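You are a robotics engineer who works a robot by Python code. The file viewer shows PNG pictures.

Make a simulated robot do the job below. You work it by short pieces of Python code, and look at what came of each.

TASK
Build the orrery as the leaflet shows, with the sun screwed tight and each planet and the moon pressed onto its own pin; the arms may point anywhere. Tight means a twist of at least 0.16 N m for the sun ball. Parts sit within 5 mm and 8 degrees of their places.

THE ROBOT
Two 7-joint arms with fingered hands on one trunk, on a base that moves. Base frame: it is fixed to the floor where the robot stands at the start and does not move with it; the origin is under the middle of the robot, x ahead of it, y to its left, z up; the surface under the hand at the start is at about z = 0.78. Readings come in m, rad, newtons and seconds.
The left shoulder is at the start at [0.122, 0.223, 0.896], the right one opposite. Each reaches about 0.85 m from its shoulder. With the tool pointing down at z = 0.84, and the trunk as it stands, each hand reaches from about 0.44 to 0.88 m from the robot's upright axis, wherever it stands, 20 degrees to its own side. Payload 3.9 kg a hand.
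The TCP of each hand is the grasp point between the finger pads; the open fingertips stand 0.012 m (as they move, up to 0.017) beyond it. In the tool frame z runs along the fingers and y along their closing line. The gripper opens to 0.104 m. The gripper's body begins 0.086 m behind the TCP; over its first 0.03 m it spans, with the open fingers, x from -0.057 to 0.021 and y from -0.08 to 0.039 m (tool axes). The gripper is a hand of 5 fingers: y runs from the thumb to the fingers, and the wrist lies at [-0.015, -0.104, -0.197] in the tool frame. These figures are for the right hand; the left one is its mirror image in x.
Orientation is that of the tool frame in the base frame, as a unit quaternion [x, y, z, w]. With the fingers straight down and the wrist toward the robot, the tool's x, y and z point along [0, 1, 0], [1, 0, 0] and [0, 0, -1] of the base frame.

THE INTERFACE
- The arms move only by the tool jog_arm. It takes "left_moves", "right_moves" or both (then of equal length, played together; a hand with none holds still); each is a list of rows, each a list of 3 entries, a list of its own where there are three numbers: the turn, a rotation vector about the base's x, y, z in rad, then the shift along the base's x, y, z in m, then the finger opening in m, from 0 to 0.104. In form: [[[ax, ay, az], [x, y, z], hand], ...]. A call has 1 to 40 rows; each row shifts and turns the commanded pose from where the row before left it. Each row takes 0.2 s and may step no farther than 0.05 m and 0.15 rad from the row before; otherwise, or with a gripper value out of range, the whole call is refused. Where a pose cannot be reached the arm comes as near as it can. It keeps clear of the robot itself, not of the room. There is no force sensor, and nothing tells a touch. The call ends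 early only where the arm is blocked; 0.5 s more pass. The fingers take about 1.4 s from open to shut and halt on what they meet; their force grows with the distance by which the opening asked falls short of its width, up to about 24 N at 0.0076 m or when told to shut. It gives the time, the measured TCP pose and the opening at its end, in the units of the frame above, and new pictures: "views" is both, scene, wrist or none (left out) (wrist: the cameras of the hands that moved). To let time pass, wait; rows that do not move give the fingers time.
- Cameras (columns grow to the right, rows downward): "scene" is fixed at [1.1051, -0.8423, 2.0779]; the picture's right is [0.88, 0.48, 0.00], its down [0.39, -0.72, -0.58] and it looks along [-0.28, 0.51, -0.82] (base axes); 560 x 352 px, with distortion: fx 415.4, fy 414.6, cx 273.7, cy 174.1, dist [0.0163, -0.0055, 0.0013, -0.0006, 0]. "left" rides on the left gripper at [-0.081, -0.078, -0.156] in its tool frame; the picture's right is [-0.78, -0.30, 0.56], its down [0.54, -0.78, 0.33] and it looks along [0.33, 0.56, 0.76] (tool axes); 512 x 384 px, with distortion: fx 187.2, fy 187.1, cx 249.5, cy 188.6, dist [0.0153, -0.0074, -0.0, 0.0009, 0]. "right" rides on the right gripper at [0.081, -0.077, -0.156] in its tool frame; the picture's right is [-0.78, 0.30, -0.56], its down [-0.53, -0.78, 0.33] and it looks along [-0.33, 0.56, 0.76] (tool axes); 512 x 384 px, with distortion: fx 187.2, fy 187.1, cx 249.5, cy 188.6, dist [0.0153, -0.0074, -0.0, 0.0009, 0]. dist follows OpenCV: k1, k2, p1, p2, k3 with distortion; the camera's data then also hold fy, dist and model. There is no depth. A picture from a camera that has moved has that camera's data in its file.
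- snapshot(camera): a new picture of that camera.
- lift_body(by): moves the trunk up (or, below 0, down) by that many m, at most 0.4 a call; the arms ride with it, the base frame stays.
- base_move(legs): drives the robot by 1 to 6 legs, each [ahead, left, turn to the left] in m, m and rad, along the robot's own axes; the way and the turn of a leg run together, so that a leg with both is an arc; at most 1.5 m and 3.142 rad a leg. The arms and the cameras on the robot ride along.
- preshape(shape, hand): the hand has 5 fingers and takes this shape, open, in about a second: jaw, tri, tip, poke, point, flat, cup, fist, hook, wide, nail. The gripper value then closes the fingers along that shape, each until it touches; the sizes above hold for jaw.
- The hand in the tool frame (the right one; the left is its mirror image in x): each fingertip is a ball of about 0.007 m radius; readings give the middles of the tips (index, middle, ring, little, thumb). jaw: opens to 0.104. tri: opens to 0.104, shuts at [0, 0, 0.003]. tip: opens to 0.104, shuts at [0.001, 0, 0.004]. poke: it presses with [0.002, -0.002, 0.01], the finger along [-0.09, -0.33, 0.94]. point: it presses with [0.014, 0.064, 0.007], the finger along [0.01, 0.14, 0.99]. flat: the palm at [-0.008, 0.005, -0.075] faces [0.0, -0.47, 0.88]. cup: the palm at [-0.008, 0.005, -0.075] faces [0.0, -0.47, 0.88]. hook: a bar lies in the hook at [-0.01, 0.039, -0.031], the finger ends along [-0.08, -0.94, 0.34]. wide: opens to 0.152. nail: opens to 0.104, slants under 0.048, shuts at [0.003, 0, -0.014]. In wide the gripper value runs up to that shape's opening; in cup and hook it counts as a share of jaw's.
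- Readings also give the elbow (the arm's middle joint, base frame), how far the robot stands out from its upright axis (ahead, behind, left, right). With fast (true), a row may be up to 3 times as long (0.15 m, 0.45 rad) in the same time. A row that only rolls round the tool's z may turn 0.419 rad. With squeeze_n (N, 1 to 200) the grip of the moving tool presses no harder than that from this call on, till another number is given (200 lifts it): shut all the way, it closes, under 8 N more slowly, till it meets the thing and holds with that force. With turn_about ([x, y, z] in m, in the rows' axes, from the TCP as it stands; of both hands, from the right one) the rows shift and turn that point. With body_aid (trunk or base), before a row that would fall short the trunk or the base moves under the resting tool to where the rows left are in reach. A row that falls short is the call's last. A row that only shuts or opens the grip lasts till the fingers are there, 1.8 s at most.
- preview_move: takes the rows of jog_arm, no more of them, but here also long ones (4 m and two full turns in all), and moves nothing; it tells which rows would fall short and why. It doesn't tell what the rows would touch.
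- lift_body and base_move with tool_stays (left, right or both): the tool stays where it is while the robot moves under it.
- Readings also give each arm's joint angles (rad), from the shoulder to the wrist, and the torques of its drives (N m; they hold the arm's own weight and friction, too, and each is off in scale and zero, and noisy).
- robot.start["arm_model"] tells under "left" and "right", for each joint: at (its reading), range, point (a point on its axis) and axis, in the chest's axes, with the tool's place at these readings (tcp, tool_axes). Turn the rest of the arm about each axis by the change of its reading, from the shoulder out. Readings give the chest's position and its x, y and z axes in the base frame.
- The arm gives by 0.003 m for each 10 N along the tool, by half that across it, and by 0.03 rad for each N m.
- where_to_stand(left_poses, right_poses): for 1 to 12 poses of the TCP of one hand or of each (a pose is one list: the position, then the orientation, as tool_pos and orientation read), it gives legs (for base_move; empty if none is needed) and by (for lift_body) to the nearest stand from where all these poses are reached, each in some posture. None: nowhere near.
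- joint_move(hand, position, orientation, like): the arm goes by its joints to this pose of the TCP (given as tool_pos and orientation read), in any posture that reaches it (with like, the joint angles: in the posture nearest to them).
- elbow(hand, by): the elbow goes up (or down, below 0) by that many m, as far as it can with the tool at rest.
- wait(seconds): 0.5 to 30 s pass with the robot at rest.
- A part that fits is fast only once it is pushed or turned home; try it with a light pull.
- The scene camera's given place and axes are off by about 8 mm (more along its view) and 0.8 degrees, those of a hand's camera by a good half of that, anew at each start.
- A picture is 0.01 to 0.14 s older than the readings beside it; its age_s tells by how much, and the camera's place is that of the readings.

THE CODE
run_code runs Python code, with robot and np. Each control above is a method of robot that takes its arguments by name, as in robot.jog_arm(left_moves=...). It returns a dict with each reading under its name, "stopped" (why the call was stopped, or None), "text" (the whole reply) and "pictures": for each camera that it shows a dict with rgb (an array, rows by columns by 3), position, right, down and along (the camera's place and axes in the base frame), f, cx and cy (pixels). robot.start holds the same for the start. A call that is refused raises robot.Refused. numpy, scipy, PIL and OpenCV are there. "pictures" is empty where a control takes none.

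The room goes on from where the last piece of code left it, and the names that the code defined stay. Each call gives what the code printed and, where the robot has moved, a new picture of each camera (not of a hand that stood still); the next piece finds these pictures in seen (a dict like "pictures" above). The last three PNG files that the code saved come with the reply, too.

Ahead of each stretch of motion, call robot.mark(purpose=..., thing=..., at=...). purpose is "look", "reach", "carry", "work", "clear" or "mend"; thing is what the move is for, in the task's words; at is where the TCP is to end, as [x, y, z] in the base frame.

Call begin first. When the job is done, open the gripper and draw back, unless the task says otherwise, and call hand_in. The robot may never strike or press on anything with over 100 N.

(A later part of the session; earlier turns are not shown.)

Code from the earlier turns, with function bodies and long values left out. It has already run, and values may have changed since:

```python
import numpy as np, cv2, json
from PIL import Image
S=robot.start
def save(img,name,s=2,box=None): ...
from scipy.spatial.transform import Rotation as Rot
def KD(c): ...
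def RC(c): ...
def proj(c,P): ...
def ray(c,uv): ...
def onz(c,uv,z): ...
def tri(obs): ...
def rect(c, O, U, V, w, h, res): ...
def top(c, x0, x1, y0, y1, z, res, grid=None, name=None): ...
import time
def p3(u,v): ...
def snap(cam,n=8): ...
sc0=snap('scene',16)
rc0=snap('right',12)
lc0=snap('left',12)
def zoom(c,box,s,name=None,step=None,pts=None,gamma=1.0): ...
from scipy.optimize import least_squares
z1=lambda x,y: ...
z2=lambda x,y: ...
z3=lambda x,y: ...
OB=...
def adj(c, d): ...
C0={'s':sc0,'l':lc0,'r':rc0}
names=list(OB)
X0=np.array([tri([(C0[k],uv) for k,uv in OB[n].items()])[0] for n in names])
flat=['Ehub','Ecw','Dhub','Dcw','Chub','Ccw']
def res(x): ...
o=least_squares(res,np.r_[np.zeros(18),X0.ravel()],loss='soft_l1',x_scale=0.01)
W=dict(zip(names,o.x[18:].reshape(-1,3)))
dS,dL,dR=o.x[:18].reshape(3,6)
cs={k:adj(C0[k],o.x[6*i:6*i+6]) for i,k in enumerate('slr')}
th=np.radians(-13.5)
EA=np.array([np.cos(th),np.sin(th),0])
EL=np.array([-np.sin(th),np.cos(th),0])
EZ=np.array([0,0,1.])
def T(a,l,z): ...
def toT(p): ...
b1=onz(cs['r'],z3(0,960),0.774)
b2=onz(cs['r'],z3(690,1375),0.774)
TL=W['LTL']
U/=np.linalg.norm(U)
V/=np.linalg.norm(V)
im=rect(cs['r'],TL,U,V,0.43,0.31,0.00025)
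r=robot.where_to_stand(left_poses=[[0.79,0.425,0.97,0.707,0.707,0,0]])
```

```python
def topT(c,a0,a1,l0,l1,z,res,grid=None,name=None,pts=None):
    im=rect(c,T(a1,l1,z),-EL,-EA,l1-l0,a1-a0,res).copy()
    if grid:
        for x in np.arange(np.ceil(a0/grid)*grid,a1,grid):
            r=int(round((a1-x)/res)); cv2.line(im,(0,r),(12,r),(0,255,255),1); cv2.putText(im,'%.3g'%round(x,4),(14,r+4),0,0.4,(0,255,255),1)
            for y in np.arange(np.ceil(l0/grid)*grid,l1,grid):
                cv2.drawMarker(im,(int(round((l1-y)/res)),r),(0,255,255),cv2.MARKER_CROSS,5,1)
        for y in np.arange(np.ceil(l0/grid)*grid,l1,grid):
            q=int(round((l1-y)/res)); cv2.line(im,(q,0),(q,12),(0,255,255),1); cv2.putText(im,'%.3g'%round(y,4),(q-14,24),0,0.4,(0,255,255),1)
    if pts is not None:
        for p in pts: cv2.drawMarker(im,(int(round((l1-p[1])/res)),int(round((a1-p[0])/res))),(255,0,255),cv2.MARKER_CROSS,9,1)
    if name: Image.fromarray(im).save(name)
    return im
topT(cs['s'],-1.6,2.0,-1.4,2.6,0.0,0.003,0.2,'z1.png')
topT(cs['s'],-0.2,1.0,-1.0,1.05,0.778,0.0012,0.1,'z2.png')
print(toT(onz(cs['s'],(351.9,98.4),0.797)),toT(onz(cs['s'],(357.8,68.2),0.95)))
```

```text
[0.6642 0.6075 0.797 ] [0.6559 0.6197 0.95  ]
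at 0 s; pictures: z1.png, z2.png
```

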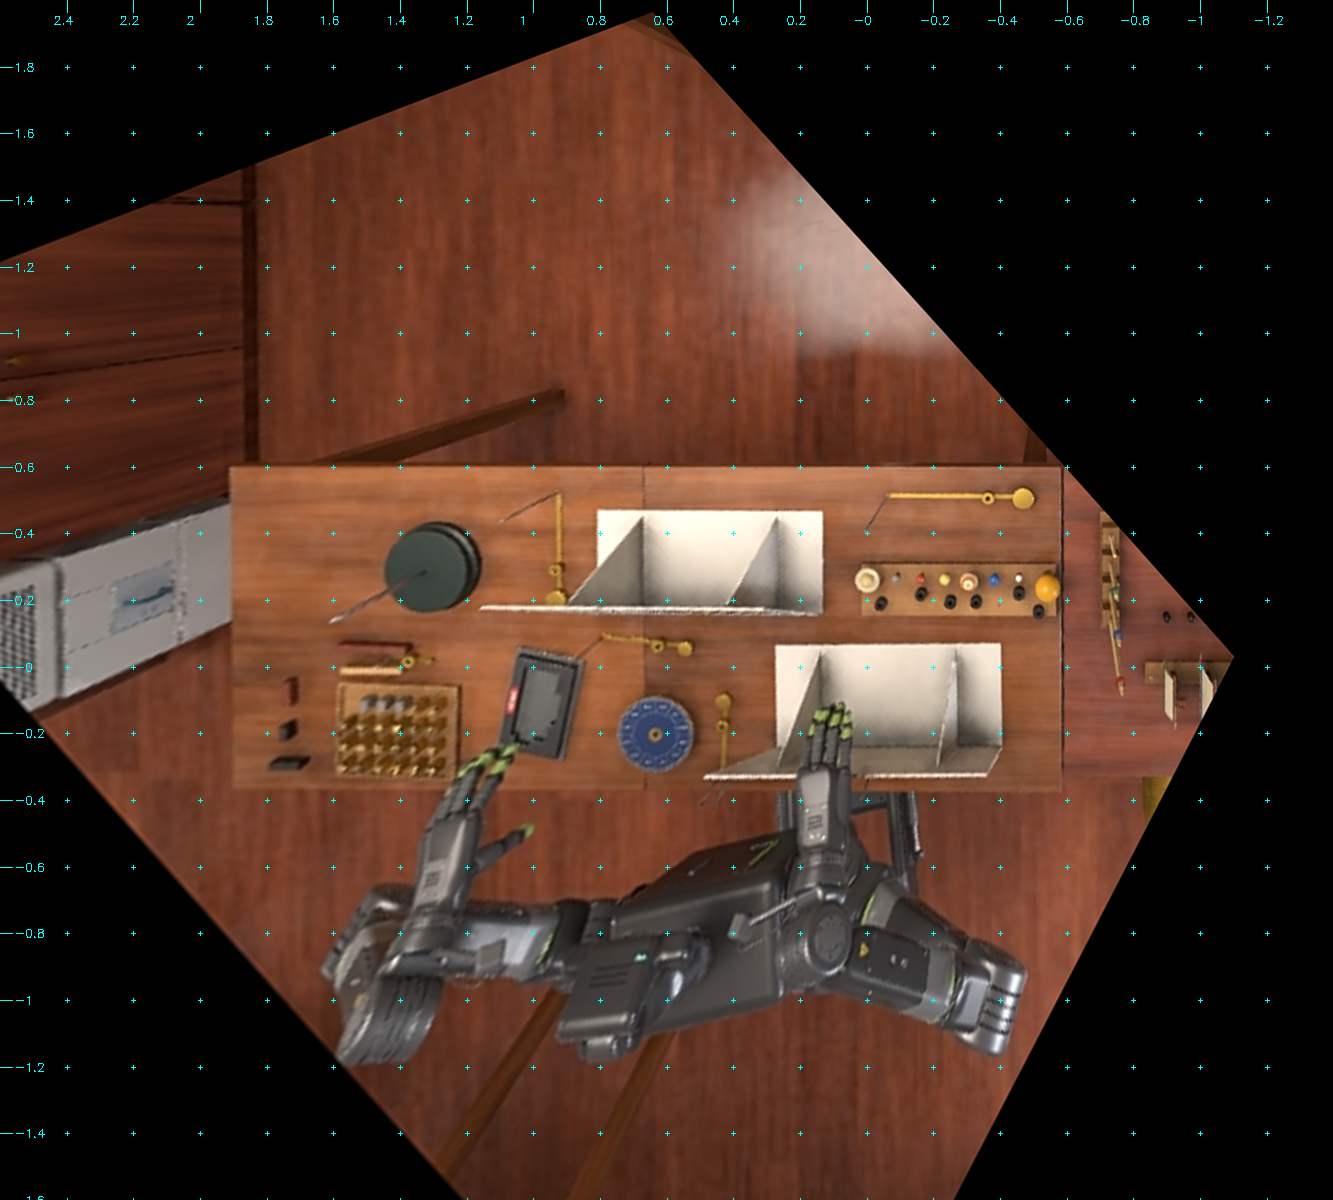

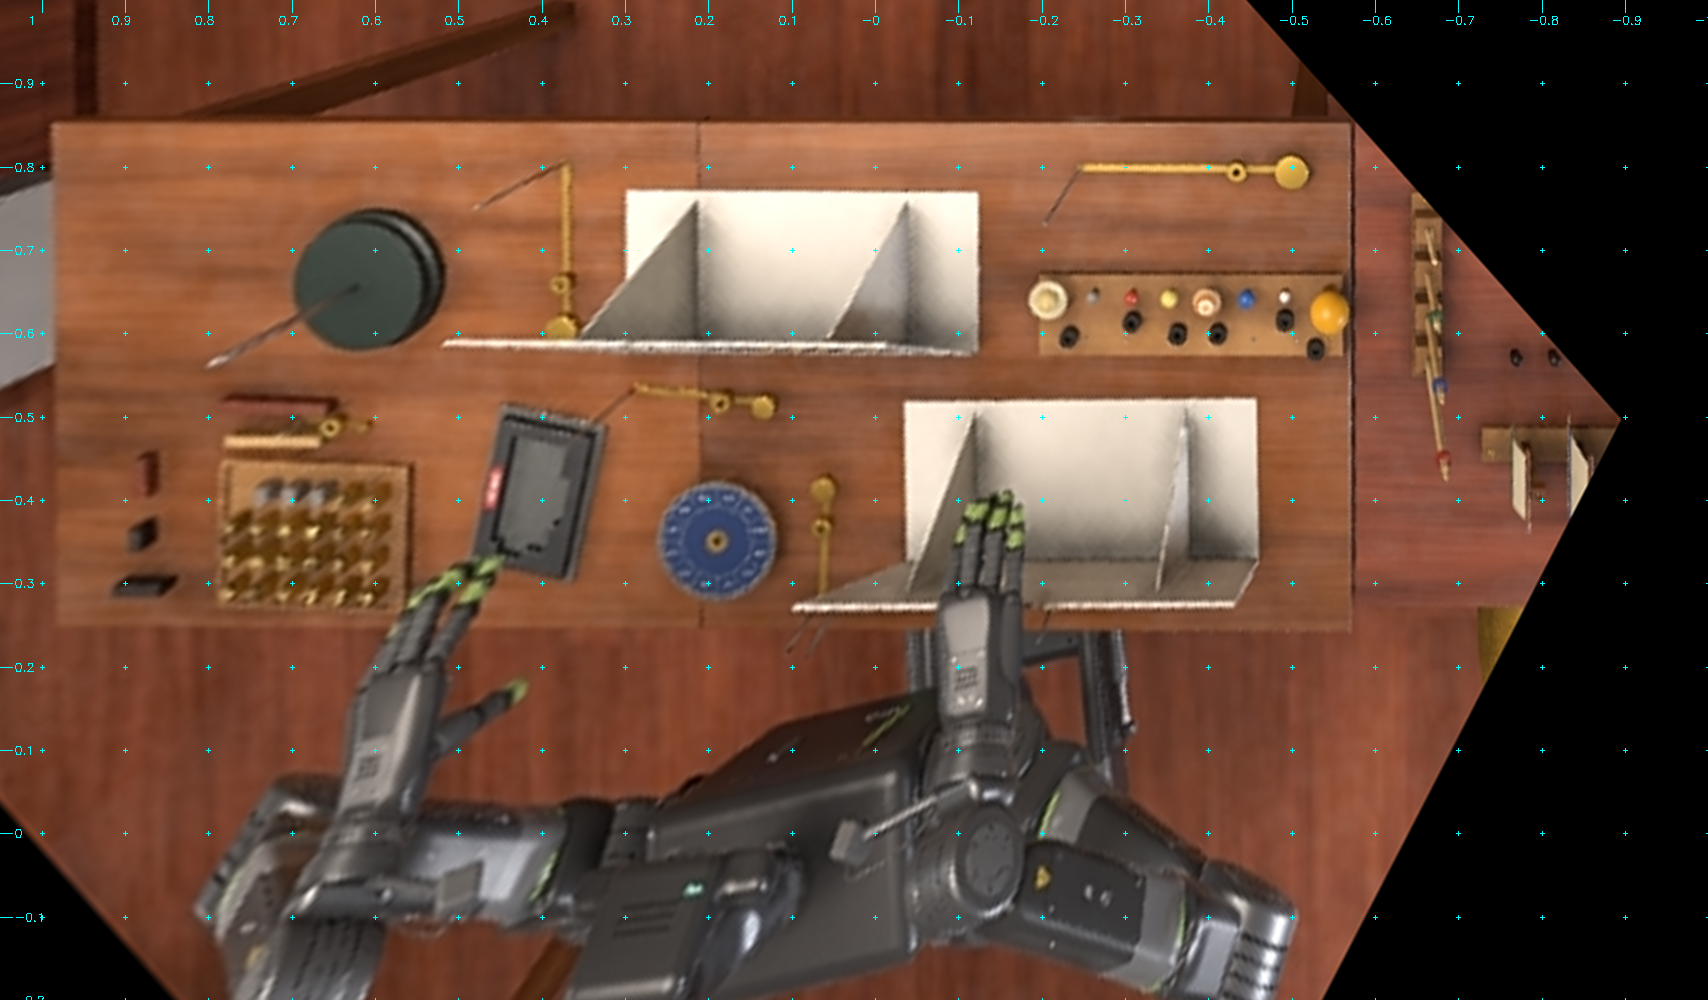

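```python
LOG=[]
def show(r,h=('left','right')):
    if r.get('stopped'): print('STOPPED:',r['stopped'])
    for s in h:
        print(s,'T',toT(np.array(r[s+'_tool_pos'])),'q',r[s+'_orientation'],'w',r[s+'_width'],r[s+'_shape'],'J',r[s+'_joint angles'],'elb',toT(np.array(r[s+'_elbow'])))
    print('t',r['clock'],'base',r['robot x, y, heading'],'chest',r['chest position'],np.round(r['chest axes'][0],3),r['trunk travel left (down, up)'],r['stands out'])
def keep(r):
    global ST
    ST=r; LOG.append({k:v for k,v in r.items() if k!='pictures'}); return r
keep(S)
robot.mark(purpose='reach',thing='dial',at=[0.387,0.102,0.785])
r=keep(robot.lift_body(by=0.27,tool_stays='left')); print(r['text'])
```

```text
clock: 4.7
left_tool_pos: [0.5205, 0.1064, 1.0806]
left_orientation: [0.706, 0.708, 0.0, -0.002]
left_width: 0.1035
left_shape: jaw
left_fingertips: [[-0.0062, 0.0582, 0.0032], [0.0104, 0.0592, 0.0045], [0.0282, 0.0601, -0.0001], [0.043, 0.0564, -0.0189], [-0.0002, -0.0591, 0.0023]]
left_joint angles: [1.724, 0.614, -1.511, 1.813, 1.108, -1.445, 1.216]
left_joint torques: [16.08, 0.44, 7.24, -0.72, -0.57, 0.34, 0.0]
left_elbow: [0.2943, 0.3987, 1.2454]
right_tool_pos: [0.4294, -0.3181, 1.2807]
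right_orientation: [0.707, 0.708, 0.0, 0.0]
right_width: 0.1039
right_shape: jaw
right_fingertips: [[0.0061, 0.0584, 0.0033], [-0.0113, 0.0588, 0.0044], [-0.0283, 0.0588, 0.0001], [-0.0427, 0.0566, -0.0194], [-0.0005, -0.059, 0.0022]]
right_joint angles: [-0.087, 2.286, 0.52, 1.784, 2.028, -1.145, 0.552]
right_joint torques: [10.38, 10.41, 6.83, -5.17, -0.13, 0.46, 0.04]
right_elbow: [0.0552, -0.4659, 1.4235]
trunk travel left (down, up): [-0.32, 0.071]
robot x, y, heading: [0.0023, 0.0031, 0.004]
stands out: [0.598, 0.355, 0.458, 0.545]
chest position: [-0.0234, -0.0016, 1.2053]
chest axes: [[0.9998, 0.0001, -0.0206], [0.0, 1.0, 0.0008], [0.0206, -0.0008, 0.9998]]
at 5 s; pictures: scene, right
```

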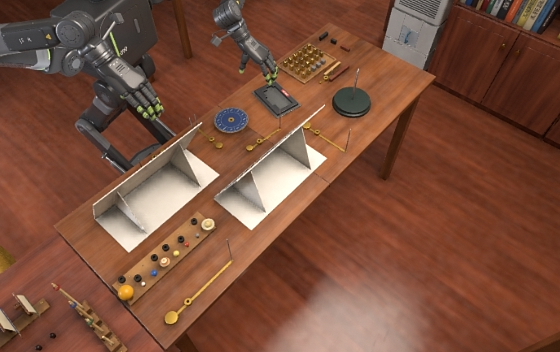

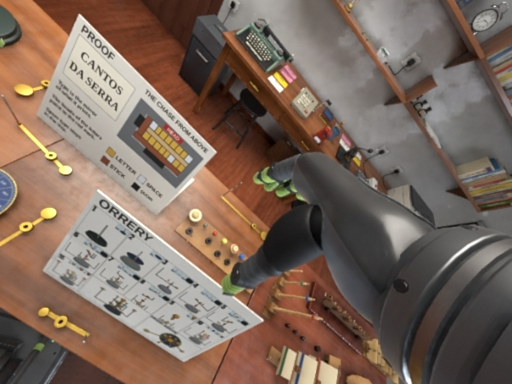

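```python
VIEWS=[]
def pose(h,r=None):
    r=r or ST
    return np.array(r[h+'_tool_pos'],float),Rot.from_quat(r[h+'_orientation']).as_matrix()
def look(h,n=6,tag=''):
    c=snap(h,n)
    if h!='scene':
        c['tp'],c['tR']=pose(h); c['tips']=np.array(ST[h+'_fingertips']); c['shape']=ST[h+'_shape']; c['w']=ST[h+'_width']
    c['tag']=tag; c['id']=len(VIEWS); VIEWS.append(c); return c
for c,h in((lc0,'left'),(rc0,'right')):
    c['tp'],c['tR']=pose(h,S); c['tips']=np.array(S[h+'_fingertips']); c['shape']='jaw'; c['w']=S[h+'_width']; c['tag']='start'; c['id']=len(VIEWS); VIEWS.append(c)
rc1=look('right',10); lc1=look('left',6); sc1=look('scene',8)
for c in (rc0,rc1,lc0,lc1):
    print(c['cam'],(np.array(c['position'])-c['tp'])@c['tR'],RC(c)@c['tR'])
c=adj(rc1,dR)
im=rect(c,TL-0.01*V,U,V,0.43,0.32,0.0003); Image.fromarray(im).save('leaf.png')
zoom(rc1,(0,150,330,384),5,'z1.png',20)
zoom(sc1,(0,0,260,240),6,'z2.png',20);
```

```text
right [ 0.0821 -0.0793 -0.1555] [[-0.7758  0.2969 -0.5568]
 [-0.535  -0.7773  0.3311]
 [-0.3345  0.5547  0.7618]]
right [ 0.0808 -0.0794 -0.1557] [[-0.7764  0.2963 -0.5562]
 [-0.5343 -0.7774  0.3318]
 [-0.3341  0.5548  0.762 ]]
left [-0.0833 -0.0789 -0.1556] [[-0.7753 -0.2971  0.5574]
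 [ 0.5358 -0.7767  0.3312]
 [ 0.3345  0.5554  0.7613]]
left [-0.0814 -0.077  -0.1548] [[-0.7768 -0.2981  0.5547]
 [ 0.5354 -0.7765  0.3324]
 [ 0.3316  0.5552  0.7627]]
at 5 s; pictures: leaf.png, z1.png, z2.png
```

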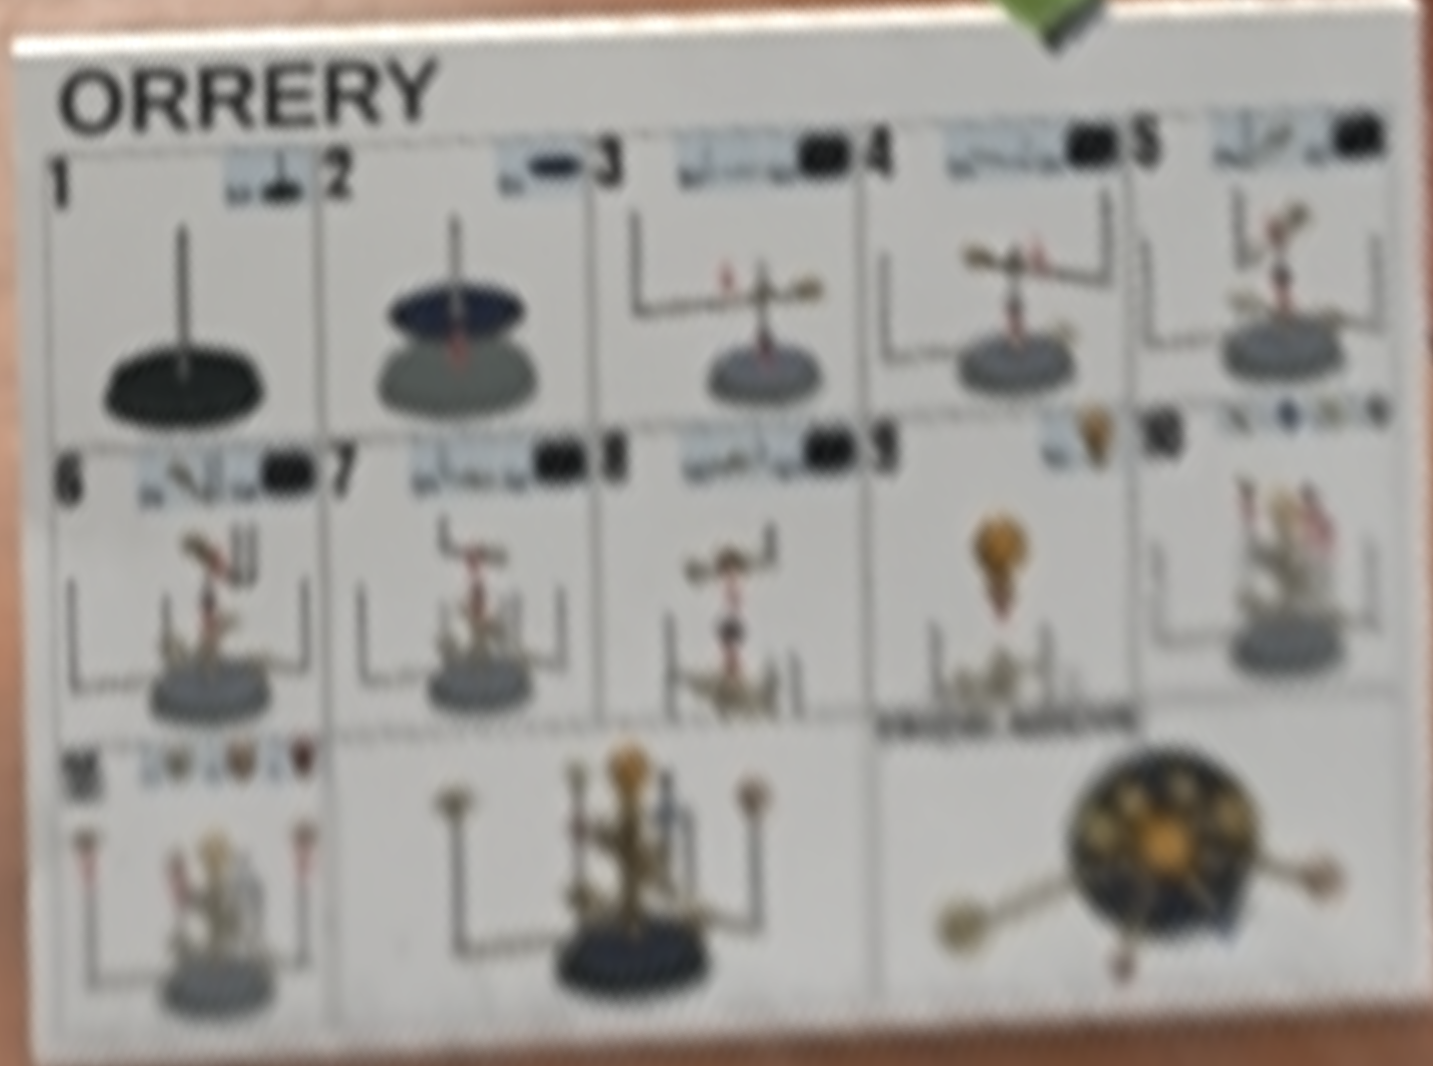

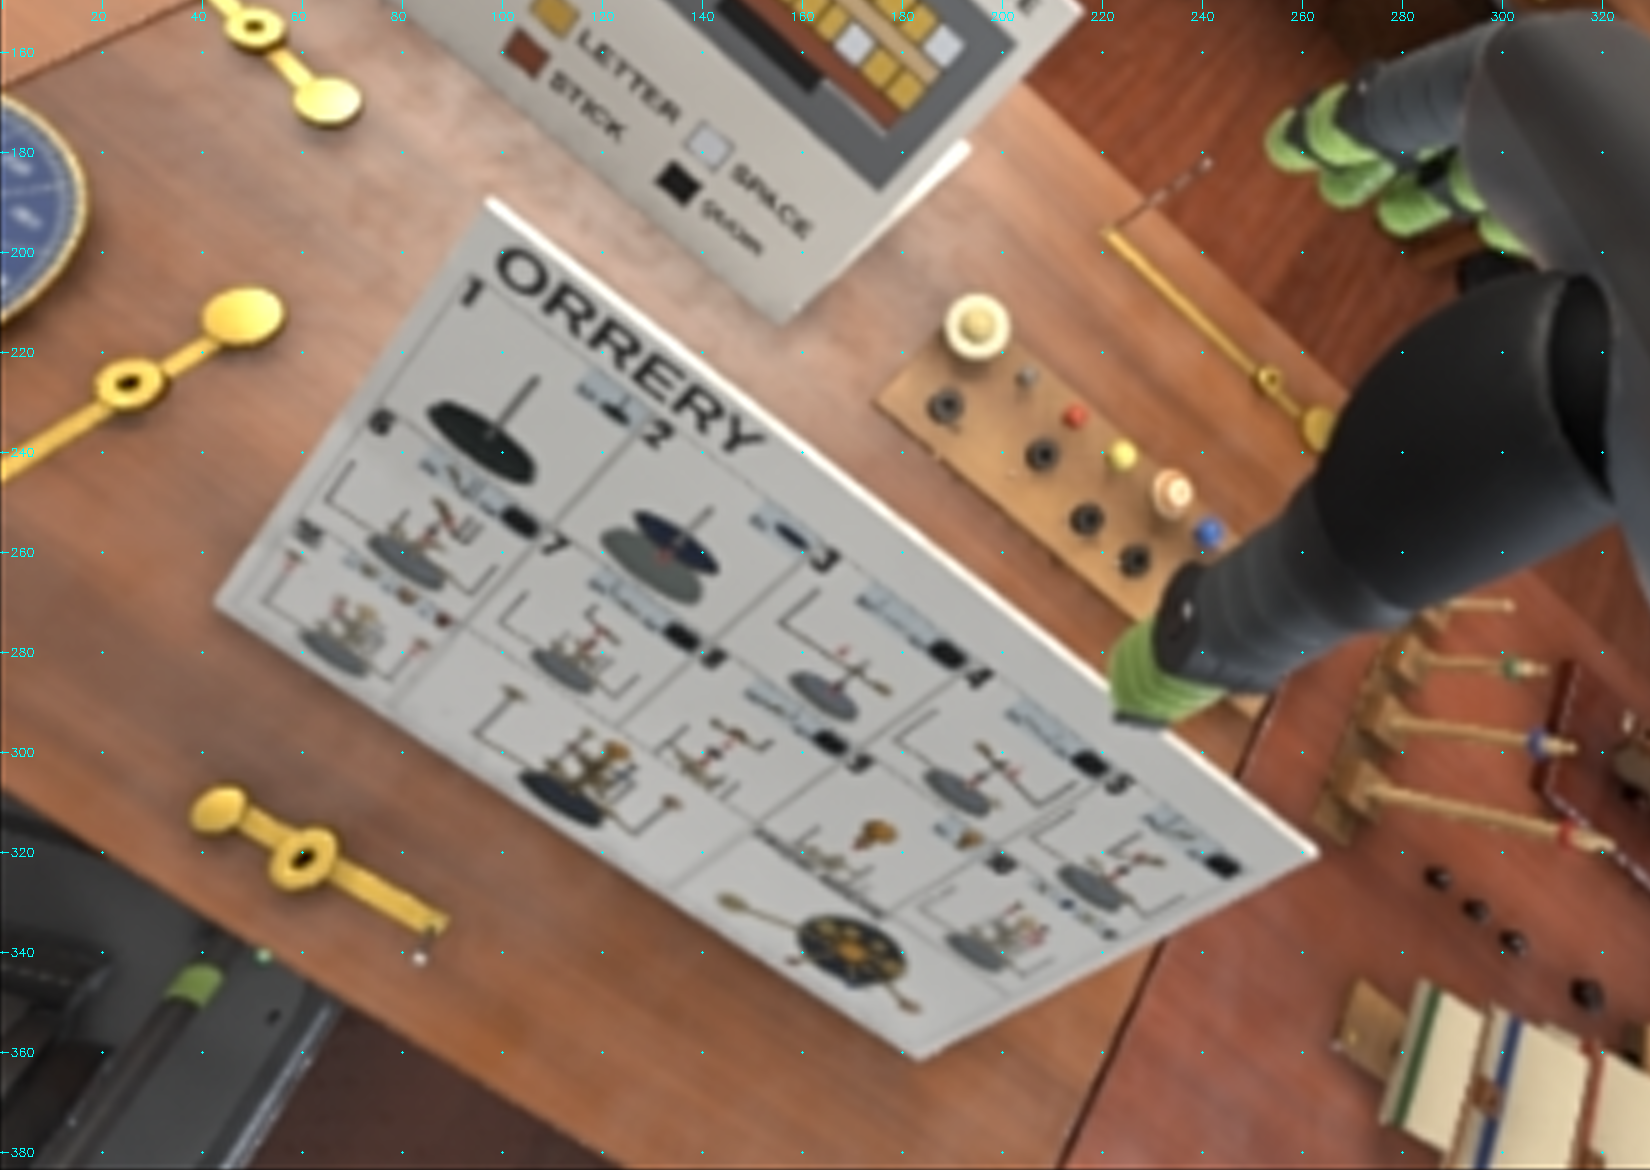

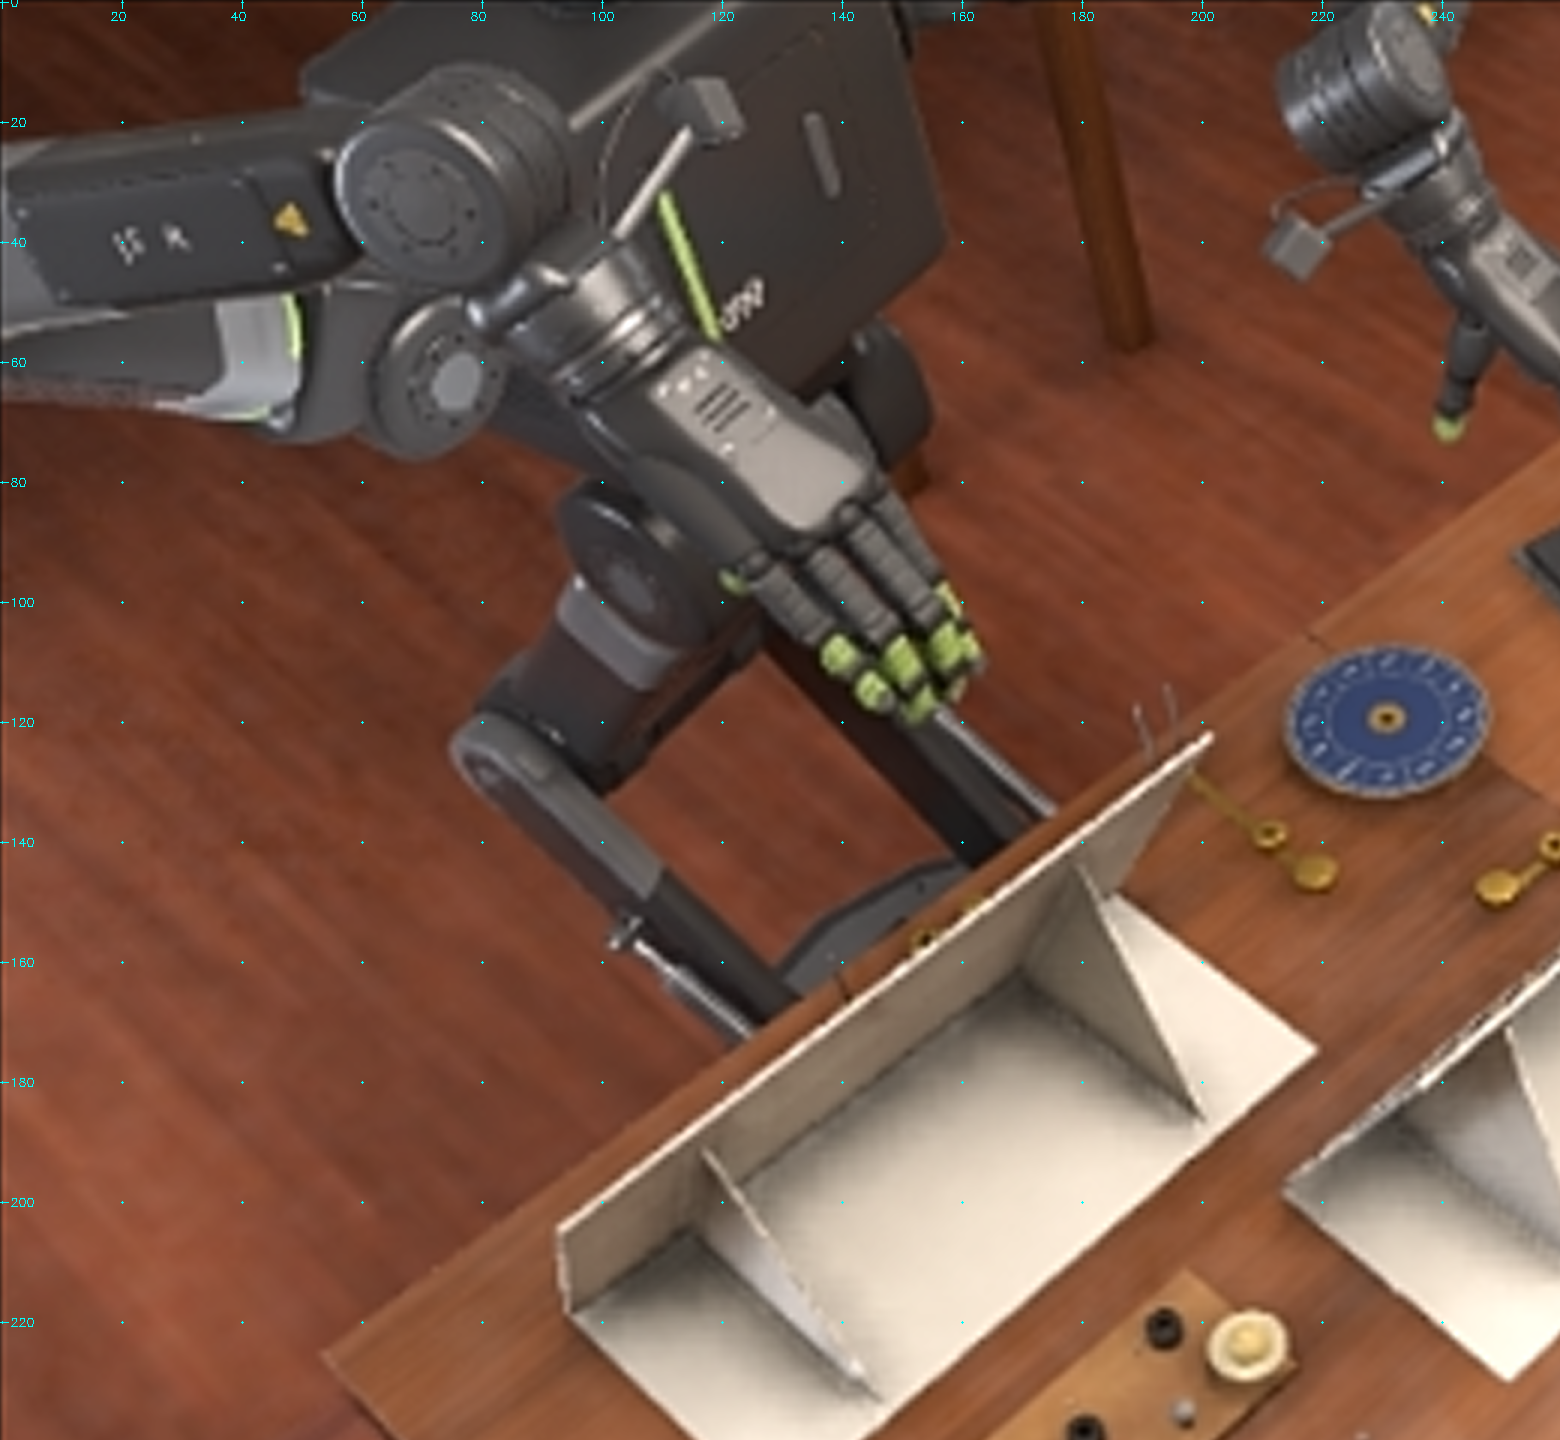

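```python
AM={h:{k:np.array(v) for k,v in S['arm_model'][h].items()} for h in('left','right')}
def rodr(a,t):
    K=np.array([[0,-a[2],a[1]],[a[2],0,-a[0]],[-a[1],a[0],0]]); return np.eye(3)+np.sin(t)*K+(1-np.cos(t))*K@K
def chest(r=None):
    r=r or ST; u,s,vt=np.linalg.svd(np.array(r['chest axes']).T); return np.array(r['chest position']),u@vt
def fk(h,q,ch):
    m=AM[h]; R=ch[1].copy(); t=ch[0].copy(); pts=[];axs=[]
    for i in range(7):
        a=m['axis'][i]/np.linalg.norm(m['axis'][i]); p=m['point'][i]
        pts.append(R@p+t); axs.append(R@a)
        Ri=rodr(a,q[i]-m['at'][i]); t=t+R@(p-Ri@p); R=R@Ri
    return R@m['tcp']+t,R@m['tool_axes'].T,np.array(pts),np.array(axs)
for h in AM:
    p,R,pts,ax=fk(h,ST[h+'_joint angles'],chest()); print(p,ST[h+'_tool_pos'],Rot.from_matrix(R).as_quat(),pts[3],ST[h+'_elbow'],(pts[5]-p)@R,(pts[6]-p)@R,ax[6]@R)
def jac(h,q,ch):
    p,R,pts,ax=fk(h,q,ch); return p,R,pts,np.r_[np.cross(ax,p-pts).T,ax.T]
def ik(h,q,ch,p,R,it=60):
    q=np.array(q,float); lo,hi=AM[h]['range'].T
    for i in range(it):
        pp,RR,pts,J=jac(h,q,ch); e=np.r_[p-pp,Rot.from_matrix(R@RR.T).as_rotvec()]
        if np.abs(e).max()<2e-4: break
        w=np.ones(7)
        for k in range(3):
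            Jw=J*w; dq=w*(Jw.T@np.linalg.solve(Jw@Jw.T+1e-4*np.eye(6),e))
            bad=((q>=hi-1e-6)&(dq>0))|((q<=lo+1e-6)&(dq<0))
            if not bad.any(): break
            w[bad]=0
        dq*=min(1,0.3/max(1e-9,np.abs(dq).max())); q=np.clip(q+dq,lo,hi)
    return q,np.linalg.norm(e[:3])+0.2*np.linalg.norm(e[3:])
def swivel(h,q,ch,p,R,step=0.12,n=40):
    lo,hi=AM[h]['range'].T; out=[q]
    for sg in(1,-1):
        qq=q.copy(); prev=None
        for i in range(n):
            J=jac(h,qq,ch)[3]; nv=np.linalg.svd(J)[2][-1]
            if prev is None: nv=nv*np.sign(nv[np.argmax(np.abs(nv))])*sg
            elif nv@prev<0: nv=-nv
            prev=nv; q2=qq+step*nv
            if (q2>hi).any() or (q2<lo).any(): break
            qq,e=ik(h,q2,ch,p,R,5)
            if e>0.002: break
            out.append(qq) if sg>0 else out.insert(0,qq)
    return out
def Rtool(yaw,ty=0,tx=0):
    # yaw (deg) of tool y in the table frame: 0 = wrist toward the robot side, +90 = wrist at the right
    y=np.cos(np.radians(yaw))*EA+np.sin(np.radians(yaw))*EL; z=-EZ; x=np.cross(y,z)
    return np.c_[x,y,z]@rodr([0,1,0],np.radians(ty))@rodr([1,0,0],np.radians(tx))
def standch(a,l,hd,z=1.2053,x=-0.0234,pitch=0.0206):
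    Rz=rodr([0,0,1],th+np.radians(hd)); return T(a,l,z)+Rz@np.array([x,0,0]),Rz@rodr([0,1,0],pitch)
from scipy.spatial import cKDTree
def quad(p0,p1,p2,res=0.006,tri_=False):
    p0,p1,p2=[T(*p) for p in(p0,p1,p2)]
    a=np.linspace(0,1,int(np.linalg.norm(p1-p0)/res)+2);b=np.linspace(0,1,int(np.linalg.norm(p2-p0)/res)+2)
    A,B=np.meshgrid(a,b); m=(A+B<=1) if tri_ else np.ones_like(A,bool)
    return p0+A[m][:,None]*(p1-p0)+B[m][:,None]*(p2-p0)
OBS=[quad((0.321,-0.035,0.775),(0.321,-0.457,0.775),(0.474,-0.035,1.037)),quad((0.572,0.303,0.775),(0.572,-0.122,0.775),(0.725,0.303,1.037))]
for l in(-0.116,-0.374): OBS.append(quad((0.33,l,0.775),(0.505,l,0.775),(0.45,l,0.99),tri_=True))
for l in(0.218,-0.04): OBS.append(quad((0.58,l,0.775),(0.757,l,0.775),(0.70,l,0.99),tri_=True))
OBS=np.vstack(OBS); OT=cKDTree(OBS)
def seg(p,q,n): return p+np.linspace(0,1,n)[:,None]*(q-p)
def armsph(h,q,ch):
    p,R,pts,ax=fk(h,q,ch); m=1 if h=='right' else -1
    tl=lambda v:p+R@(np.array(v)*[m,1,1])
    parts={'upper':(seg(pts[1],pts[3],10),0.055),'fore':(seg(pts[3],pts[5],12),0.045),'wrist':(seg(pts[5],pts[6],2),0.05),
     'hand':(seg(pts[6],tl([-0.015,0.0,-0.085]),6),0.04),'cam':(np.array([tl([0.085,-0.082,-0.165])]),0.027),
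     'fing':(np.vstack([seg(tl([x,0.03,-0.07]),tl([x,0.03,-0.02]),3) for x in(0.01,-0.045)]+[seg(tl([0,-0.05,-0.08]),tl([0,-0.02,0]),4)]),0.014)}
    return parts
def clear(h,q,ch,tree=None):
    tree=tree or OT
    return {k:float(tree.query(P)[0].min()-r) for k,(P,r) in armsph(h,q,ch).items()}
Q0={'right':np.array([0.6,0.9,0.9,1.4,-0.3,-0.8,0.0]),'left':np.array([0.6,0.9,-0.9,1.4,0.3,-0.8,0.0])}
def report(h,ch,p,R,q0=None):
    q,e=ik(h,ST[h+'_joint angles'] if q0 is None else q0,ch,p,R,150)
    if e>0.003: return None
    qs=swivel(h,q,ch,p,R); cl=[min(clear(h,x,ch).values()) for x in qs]
    i=int(np.argmax(cl)); return qs[i],cl[i],np.mean(np.array(cl)>0.02),toT(fk(h,qs[i],ch)[2][3])
for l0 in(-0.05,-0.15,-0.25):
    ch=standch(0.11,l0,0)
    for nm,p in(('sp1',(0.603,-0.24,0.79)),('sp3',(0.607,-0.365,0.79)),('sp6',(0.588,-0.53,0.79)),('sat',(0.652,-0.213,0.8)),('sun',(0.65,-0.545,0.82)),('Ahub',(0.796,-0.438,0.78))):
        o=[]
        for yaw in(0,45,90):
            x=report('right',ch,T(*p),Rtool(yaw)); o.append('   --   ' if x is None else '%.3f/%.1f z%.2f'%(x[1],x[2],x[3][2]))
        print(l0,nm,o)
```

```text
[0.5198 0.1057 1.0809] [0.5205, 0.1064, 1.0806] [ 0.707   0.7072  0.0002 -0.0004] [0.2908 0.3946 1.2432] [0.2943, 0.3987, 1.2454] [ 0.0151 -0.1044 -0.1973] [ 0.0151 -0.0713 -0.1533] [ 0.     -0.6018 -0.7986]
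[ 0.4266 -0.3182  1.2821] [0.4294, -0.3181, 1.2807] [ 0.7069  0.7073  0.0005 -0.0002] [ 0.0545 -0.4646  1.4238] [0.0552, -0.4659, 1.4235] [-0.0149 -0.1045 -0.1972] [-0.015  -0.0713 -0.1533] [0.     0.6018 0.7986]
-0.05 sp1 ['   --   ', '   --   ', '   --   ']
-0.05 sp3 ['   --   ', '   --   ', '   --   ']
-0.05 sp6 ['   --   ', '   --   ', '   --   ']
-0.05 sat ['   --   ', '   --   ', '   --   ']
-0.05 sun ['   --   ', '   --   ', '   --   ']
-0.05 Ahub ['   --   ', '   --   ', '   --   ']
-0.15 sp1 ['   --   ', '   --   ', '   --   ']
-0.15 sp3 ['   --   ', '   --   ', '   --   ']
-0.15 sp6 ['   --   ', '   --   ', '   --   ']
-0.15 sat ['   --   ', '   --   ', '   --   ']
-0.15 sun ['   --   ', '   --   ', '   --   ']
-0.15 Ahub ['   --   ', '   --   ', '   --   ']
-0.25 sp1 ['   --   ', '   --   ', '   --   ']
-0.25 sp3 ['   --   ', '   --   ', '   --   ']
-0.25 sp6 ['   --   ', '   --   ', '   --   ']
-0.25 sat ['   --   ', '   --   ', '   --   ']
-0.25 sun ['   --   ', '   --   ', '   --   ']
-0.25 Ahub ['   --   ', '   --   ', '   --   ']
at 5 s; pictures: none, as the robot has not moved
```

```python
p,R=pose('right'); print(ik('right',ST['right_joint angles'],chest(),p+[0.05,0,-0.1],R))
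ch=standch(0.11,-0.15,0); print(ch)
print(Rtool(0))
print(ik('right',ST['right_joint angles'],ch,T(0.603,-0.24,0.79),Rtool(0),200))
print(ik('right',Q0['right'],ch,T(0.603,-0.24,0.79),Rtool(0),200))
```

```text
(array([-0.3076,  2.2991,  0.4435,  1.8353,  1.8562, -0.8708,  0.6606]), np.float64(1.8890686918153493e-06))
(array([ 0.0492, -0.1661,  1.2053]), array([[ 0.9722,  0.2334,  0.02  ],
       [-0.2334,  0.9724, -0.0048],
       [-0.0206,  0.    ,  0.9998]]))
[[ 0.2334  0.9724  0.    ]
 [ 0.9724 -0.2334  0.    ]
 [ 0.      0.     -1.    ]]
(array([-1.1519,  2.5656,  0.6007,  2.0405,  0.6448, -0.7942,  1.9742]), np.float64(0.13532784022158875))
(array([ 0.2265, -0.293 , -0.0892,  1.6895, -0.3164, -1.2734,  0.053 ]), np.float64(0.00015235486448887434))
at 5 s; pictures: none, as the robot has not moved
```

```python
rng=np.random.default_rng(0)
SEED={'right':[[0.9,0.6,1.3,1.3,0.5,-0.6,0.5],[1.3,0.4,2.0,1.0,0.,-0.3,0.],[0.3,0.0,0.0,1.5,-0.3,-1.2,0.],[1.2,0.5,1.8,1.2,-1.5,0.6,1.5]]}
SEED['left']=[list(np.array(s)*[1,1,-1,1,1,1,1]) for s in SEED['right']]+[[1.724,0.614,-1.511,1.813,1.108,-1.445,1.216]]
def sols(h,ch,p,R,seeds=None,first=True):
    out=[]
    for s in (seeds or SEED[h]):
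        q,e=ik(h,s,ch,p,R,80)
        if e<0.002:
            out+=swivel(h,q,ch,p,R,0.15,30)
            if first: break
    return out
def report(h,ch,p,R):
    qs=sols(h,ch,p,R)
    if not qs: return None
    cl=[min(clear(h,x,ch).values()) for x in qs]
    i=int(np.argmax(cl)); return qs[i],cl[i],np.mean(np.array(cl)>0.02),toT(fk(h,qs[i],ch)[2][3])
t0=time.time()
for l0 in(-0.05,-0.15,-0.25):
    ch=standch(0.11,l0,0)
    for nm,p in(('sp1',(0.603,-0.24,0.79)),('sp3',(0.607,-0.365,0.79)),('sp6',(0.588,-0.53,0.79)),('sat',(0.652,-0.213,0.8)),('sun',(0.65,-0.545,0.82)),('Ahub',(0.796,-0.438,0.78))):
        o=[]
        for yaw in(0,45,90):
            x=report('right',ch,T(*p),Rtool(yaw)); o.append('       --       ' if x is None else '%.3f/%.1f z%.2f'%(x[1],x[2],x[3][2]))
        print(l0,nm,o)
print(time.time()-t0)
```

```text
-0.05 sp1 ['-0.033/0.0 z1.21', '-0.014/0.0 z1.22', '0.039/0.6 z1.21']
-0.05 sp3 ['-0.035/0.0 z0.92', '0.002/0.0 z1.22', '0.034/0.2 z1.19']
-0.05 sp6 ['0.042/0.5 z1.20', '0.053/0.6 z1.12', '       --       ']
-0.05 sat ['0.004/0.0 z1.23', '0.024/0.1 z1.22', '0.048/0.4 z1.18']
-0.05 sun ['0.059/0.5 z1.17', '0.078/0.6 z1.14', '       --       ']
-0.05 Ahub ['       --       ', '       --       ', '       --       ']
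-0.15 sp1 ['-0.029/0.0 z1.23', '-0.005/0.0 z1.23', '0.032/1.0 z1.21']
-0.15 sp3 ['-0.032/0.0 z1.22', '-0.004/0.0 z1.10', '0.040/0.3 z1.20']
-0.15 sp6 ['0.042/0.7 z1.14', '0.053/0.6 z1.11', '0.057/0.3 z1.18']
-0.15 sat ['0.008/0.0 z1.23', '0.030/0.1 z1.22', '0.047/1.0 z1.19']
-0.15 sun ['0.076/0.6 z1.16', '0.088/0.7 z1.12', '       --       ']
-0.15 Ahub ['0.022/0.0 z1.14', '       --       ', '       --       ']
-0.25 sp1 ['-0.028/0.0 z1.22', '-0.001/0.0 z1.23', '0.031/0.1 z1.18']
-0.25 sp3 ['-0.027/0.0 z1.23', '0.005/0.0 z1.19', '0.036/1.0 z1.21']
-0.25 sp6 ['0.042/0.9 z1.12', '0.053/0.8 z1.22', '0.081/0.4 z1.20']
-0.25 sat ['0.005/0.0 z1.22', '0.031/0.2 z1.21', '0.034/0.1 z1.15']
-0.25 sun ['0.077/0.8 z1.23', '0.088/0.7 z0.96', '0.099/0.6 z1.18']
-0.25 Ahub ['0.036/0.3 z1.14', '       --       ', '       --       ']
10.438278675079346
at 5 s; pictures: none, as the robot has not moved
```

```python
CMD={h:[*pose(h),0.104] for h in('left','right')}
CMD['left'][0]=np.array([0.5212,0.1060,1.0804]); CMD['left'][1]=Rtool(13.5)
CMD['right'][0]=np.array([0.4290,-0.3184,1.2810]); CMD['right'][1]=Rtool(13.5)
from scipy.ndimage import gaussian_filter1d
def plan(h,wps,v=0.04,wv=0.13,blend=0.03,n=None,start=None):
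    # wps: list of (pos|None,R|None,width|None); gives a list of (p,R,w) for each row
    p,R,w=start or CMD[h]; K=[(p,R,w)]
    for a,b,c in wps:
        p=p if a is None else np.array(a,float); R=R if b is None else b; w=w if c is None else c; K.append((p,R,w))
    Ps=[];Qs=[];Ws=[];du=0.02
    for (p0,R0,w0),(p1,R1,w1) in zip(K[:-1],K[1:]):
        rv=Rot.from_matrix(R1@R0.T).as_rotvec(); L=max(np.linalg.norm(p1-p0)/v,np.linalg.norm(rv)/wv,1e-3)
        m=max(1,int(np.ceil(L/du)))
        for s in np.arange(m)/m:
            Ps.append(p0+s*(p1-p0)); Qs.append((Rot.from_rotvec(rv*s)*Rot.from_matrix(R0)).as_quat()); Ws.append(w0+s*(w1-w0))
    Ps.append(K[-1][0]); Qs.append(Rot.from_matrix(K[-1][1]).as_quat()); Ws.append(K[-1][2])
    Ps=np.array(Ps);Qs=np.array(Qs);Ws=np.array(Ws)
    for i in range(1,len(Qs)):
        if Qs[i]@Qs[i-1]<0: Qs[i]*=-1
    X=np.c_[Ps,Qs,Ws]; N=len(X)
    if len(K)>2 and blend>0 and N>4:
        sg=min(blend/v/du/1.5,(N-1)/4.5); k=int(4*sg+1); k=min(k,N-1)
        Xp=np.r_[2*X[0]-X[k:0:-1],X,2*X[-1]-X[-2:-k-2:-1]]; X=gaussian_filter1d(Xp,sg,axis=0)[k:k+N]
    Ltot=(N-1)*du
    n=n or max(1,int(np.ceil(Ltot+(1.5 if Ltot>2.5 else 0))))
    sp=np.ones(n)
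    if n>=5: sp[[0,-1]]=0.45; sp[[1,-2]]=0.85
    s=np.cumsum(sp)/sp.sum()*(N-1); out=[]
    for x in s:
        i=min(int(x),N-2); y=X[i]+(x-i)*(X[i+1]-X[i]); out.append((y[:3],Rot.from_quat(y[3:7]).as_matrix(),float(np.clip(y[7],0,0.152))))
    out[-1]=K[-1]
    return out
def rows(h,pl):
    p,R,w=CMD[h]; o=[]
    for p1,R1,w1 in pl:
        o.append([Rot.from_matrix(R1@R.T).as_rotvec().tolist(),(p1-p).tolist(),float(round(w1,5))]); p,R=p1,R1
    return o
def run(pls,**kw):
    n=max(len(v) for v in pls.values())
    pls={h:list(v)+[v[-1]]*(n-len(v)) for h,v in pls.items()}
    for i in range(0,n,40):
        part={h:v[i:i+40] for h,v in pls.items()}
        r=keep(robot.jog_arm(**{h+'_moves':rows(h,v) for h,v in part.items()},**kw))
        for h,v in part.items(): CMD[h]=list(v[-1])
        if r['stopped']: print(r['text']); break
    for h in pls:
        p,R=pose(h); print(h,'T',toT(p),'err mm',np.round(1000*toT(p-CMD[h][0]),1),'rot',np.round(Rot.from_matrix(R@CMD[h][1].T).as_rotvec(),3),'w',r[h+'_width'],'J',r[h+'_joint angles'],'elb',np.round(toT(np.array(r[h+'_elbow'])),3))
    ex=[l for l in r['text'].split('\n') if not l.startswith(('clock','left_','right_','trunk travel','robot x','stands out','chest '))]
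    if ex: print(ex)
    print('t',r['clock'],'chest',r['chest position'])
    return r
def go(h,wps,v=0.04,wv=0.13,blend=0.03,**kw): return run({h:plan(h,wps,v,wv,blend)},**kw)
def simpath(h,pl,ch=None,q=None,tree=None,verbose=True):
    ch=ch or chest(); q=np.array(ST[h+'_joint angles'] if q is None else q); worst={}; emax=0; mlim=9
    lo,hi=AM[h]['range'].T
    for p,R,w in pl:
        q,e=ik(h,q,ch,p,R,20); emax=max(emax,e); mlim=min(mlim,(q-lo).min(),(hi-q).min())
        for k,c in clear(h,q,ch,tree).items(): worst[k]=round(min(worst.get(k,9),c),3)
    if verbose: print('sim',h,len(pl),'err %.4f lim %.2f'%(emax,mlim),worst,np.round(q,2),np.round(toT(fk(h,q,ch)[2][3]),3))
    return q
def prev(h,pl): 
    r=robot.preview_move(**{h+'_moves':rows(h,pl)}); print(r['text'].split('\n'+h+' fingertips')[0])
r=keep(robot.preshape(shape='nail',hand='left')); print(r['left_fingertips'],r['left_width'])
pl=plan('left',[([0.3868,0.1017,0.85],None,0.04)]); simpath('left',pl); prev('left',pl)
r=run({'left':pl}); print(r['left_fingertips'])
lc2=look('left',8); zoom(lc2,(0,0,512,384),3,'z1.png');
```

```text
[[0.0006, 0.0578, 0.0044], [0.0095, -0.0029, -0.0433], [0.0245, -0.0072, -0.0502], [0.0371, -0.0079, -0.056], [-0.0002, -0.0591, 0.0023]] 0.1035
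sim left 9 err 0.0000 lim 0.34 {'upper': 0.493, 'fore': 0.249, 'wrist': 0.219, 'hand': 0.205, 'cam': 0.163, 'fing': 0.197} [ 1.29  0.67 -1.83  2.18  0.46 -1.41  1.71] [0.166 0.462 1.12 ]
every row is in reach
left T [0.3521 0.1896 0.8534] err mm [-0.3  0.4  3.4] rot [0.003 0.    0.003] w 0.0404 J [1.293, 0.675, -1.819, 2.19, 0.468, -1.421, 1.712] elb [0.165 0.464 1.122]
["left joints allow a turn about the tool's z of: [1.222, -1.396]"]
t 8.5 chest [-0.0238, -0.0007, 1.2051]
[[-0.0018, 0.027, -0.0141], [0.0088, -0.0041, -0.0471], [0.025, -0.0074, -0.0547], [0.036, -0.0079, -0.0624], [-0.0008, -0.0276, -0.0148]]
at 9 s; pictures: scene, left, z1.png
```

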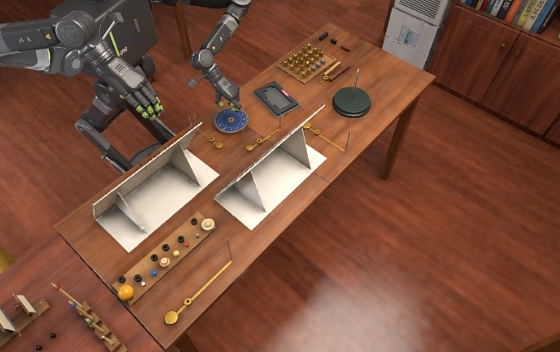

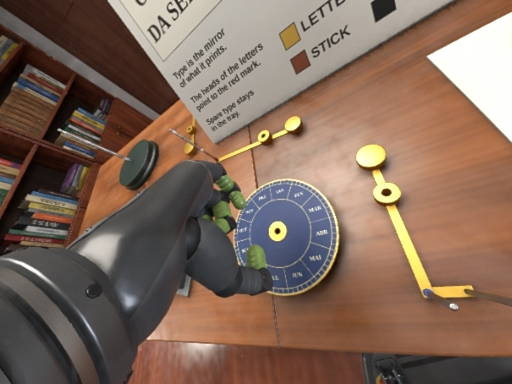

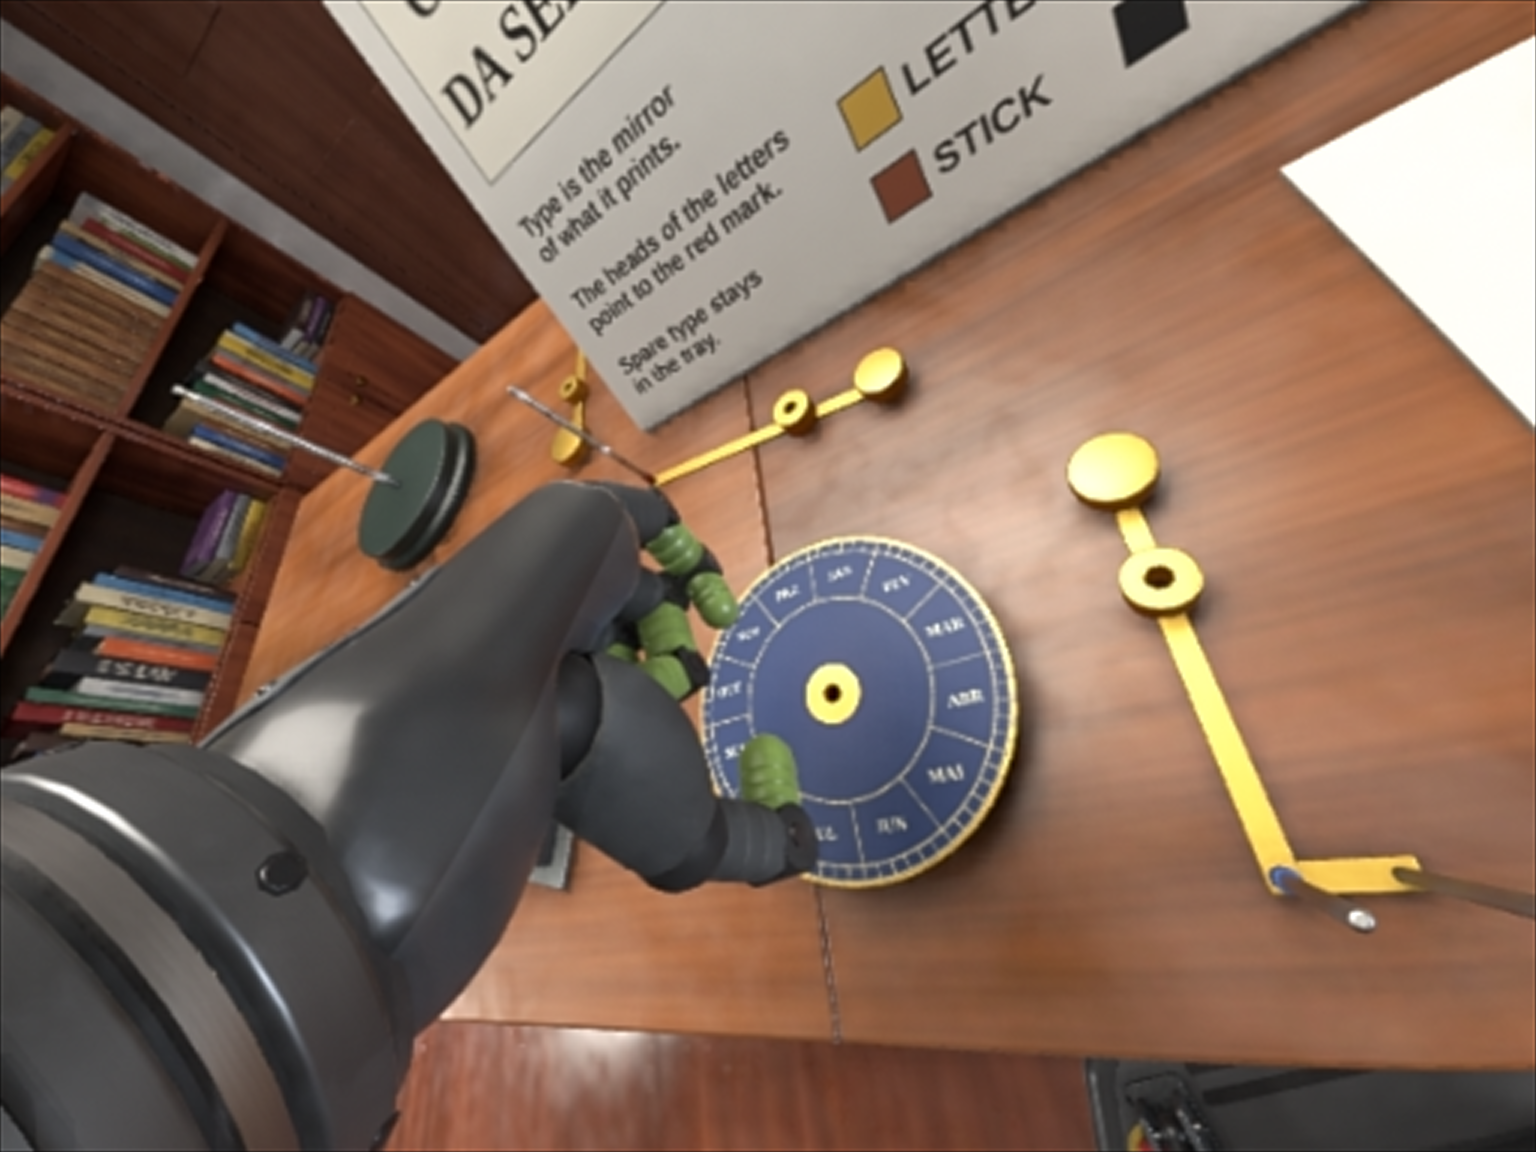

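```python
zoom(lc2,(225,165,425,310),8,'z1.png',10)
zoom(lc2,(40,100,320,200),6,'z2.png',10)
top(lc2,0.29,0.48,0.01,0.195,0.781,0.00015,0.05,'z3.png');
```

```text
at 9 s; pictures: z1.png, z2.png, z3.png
```

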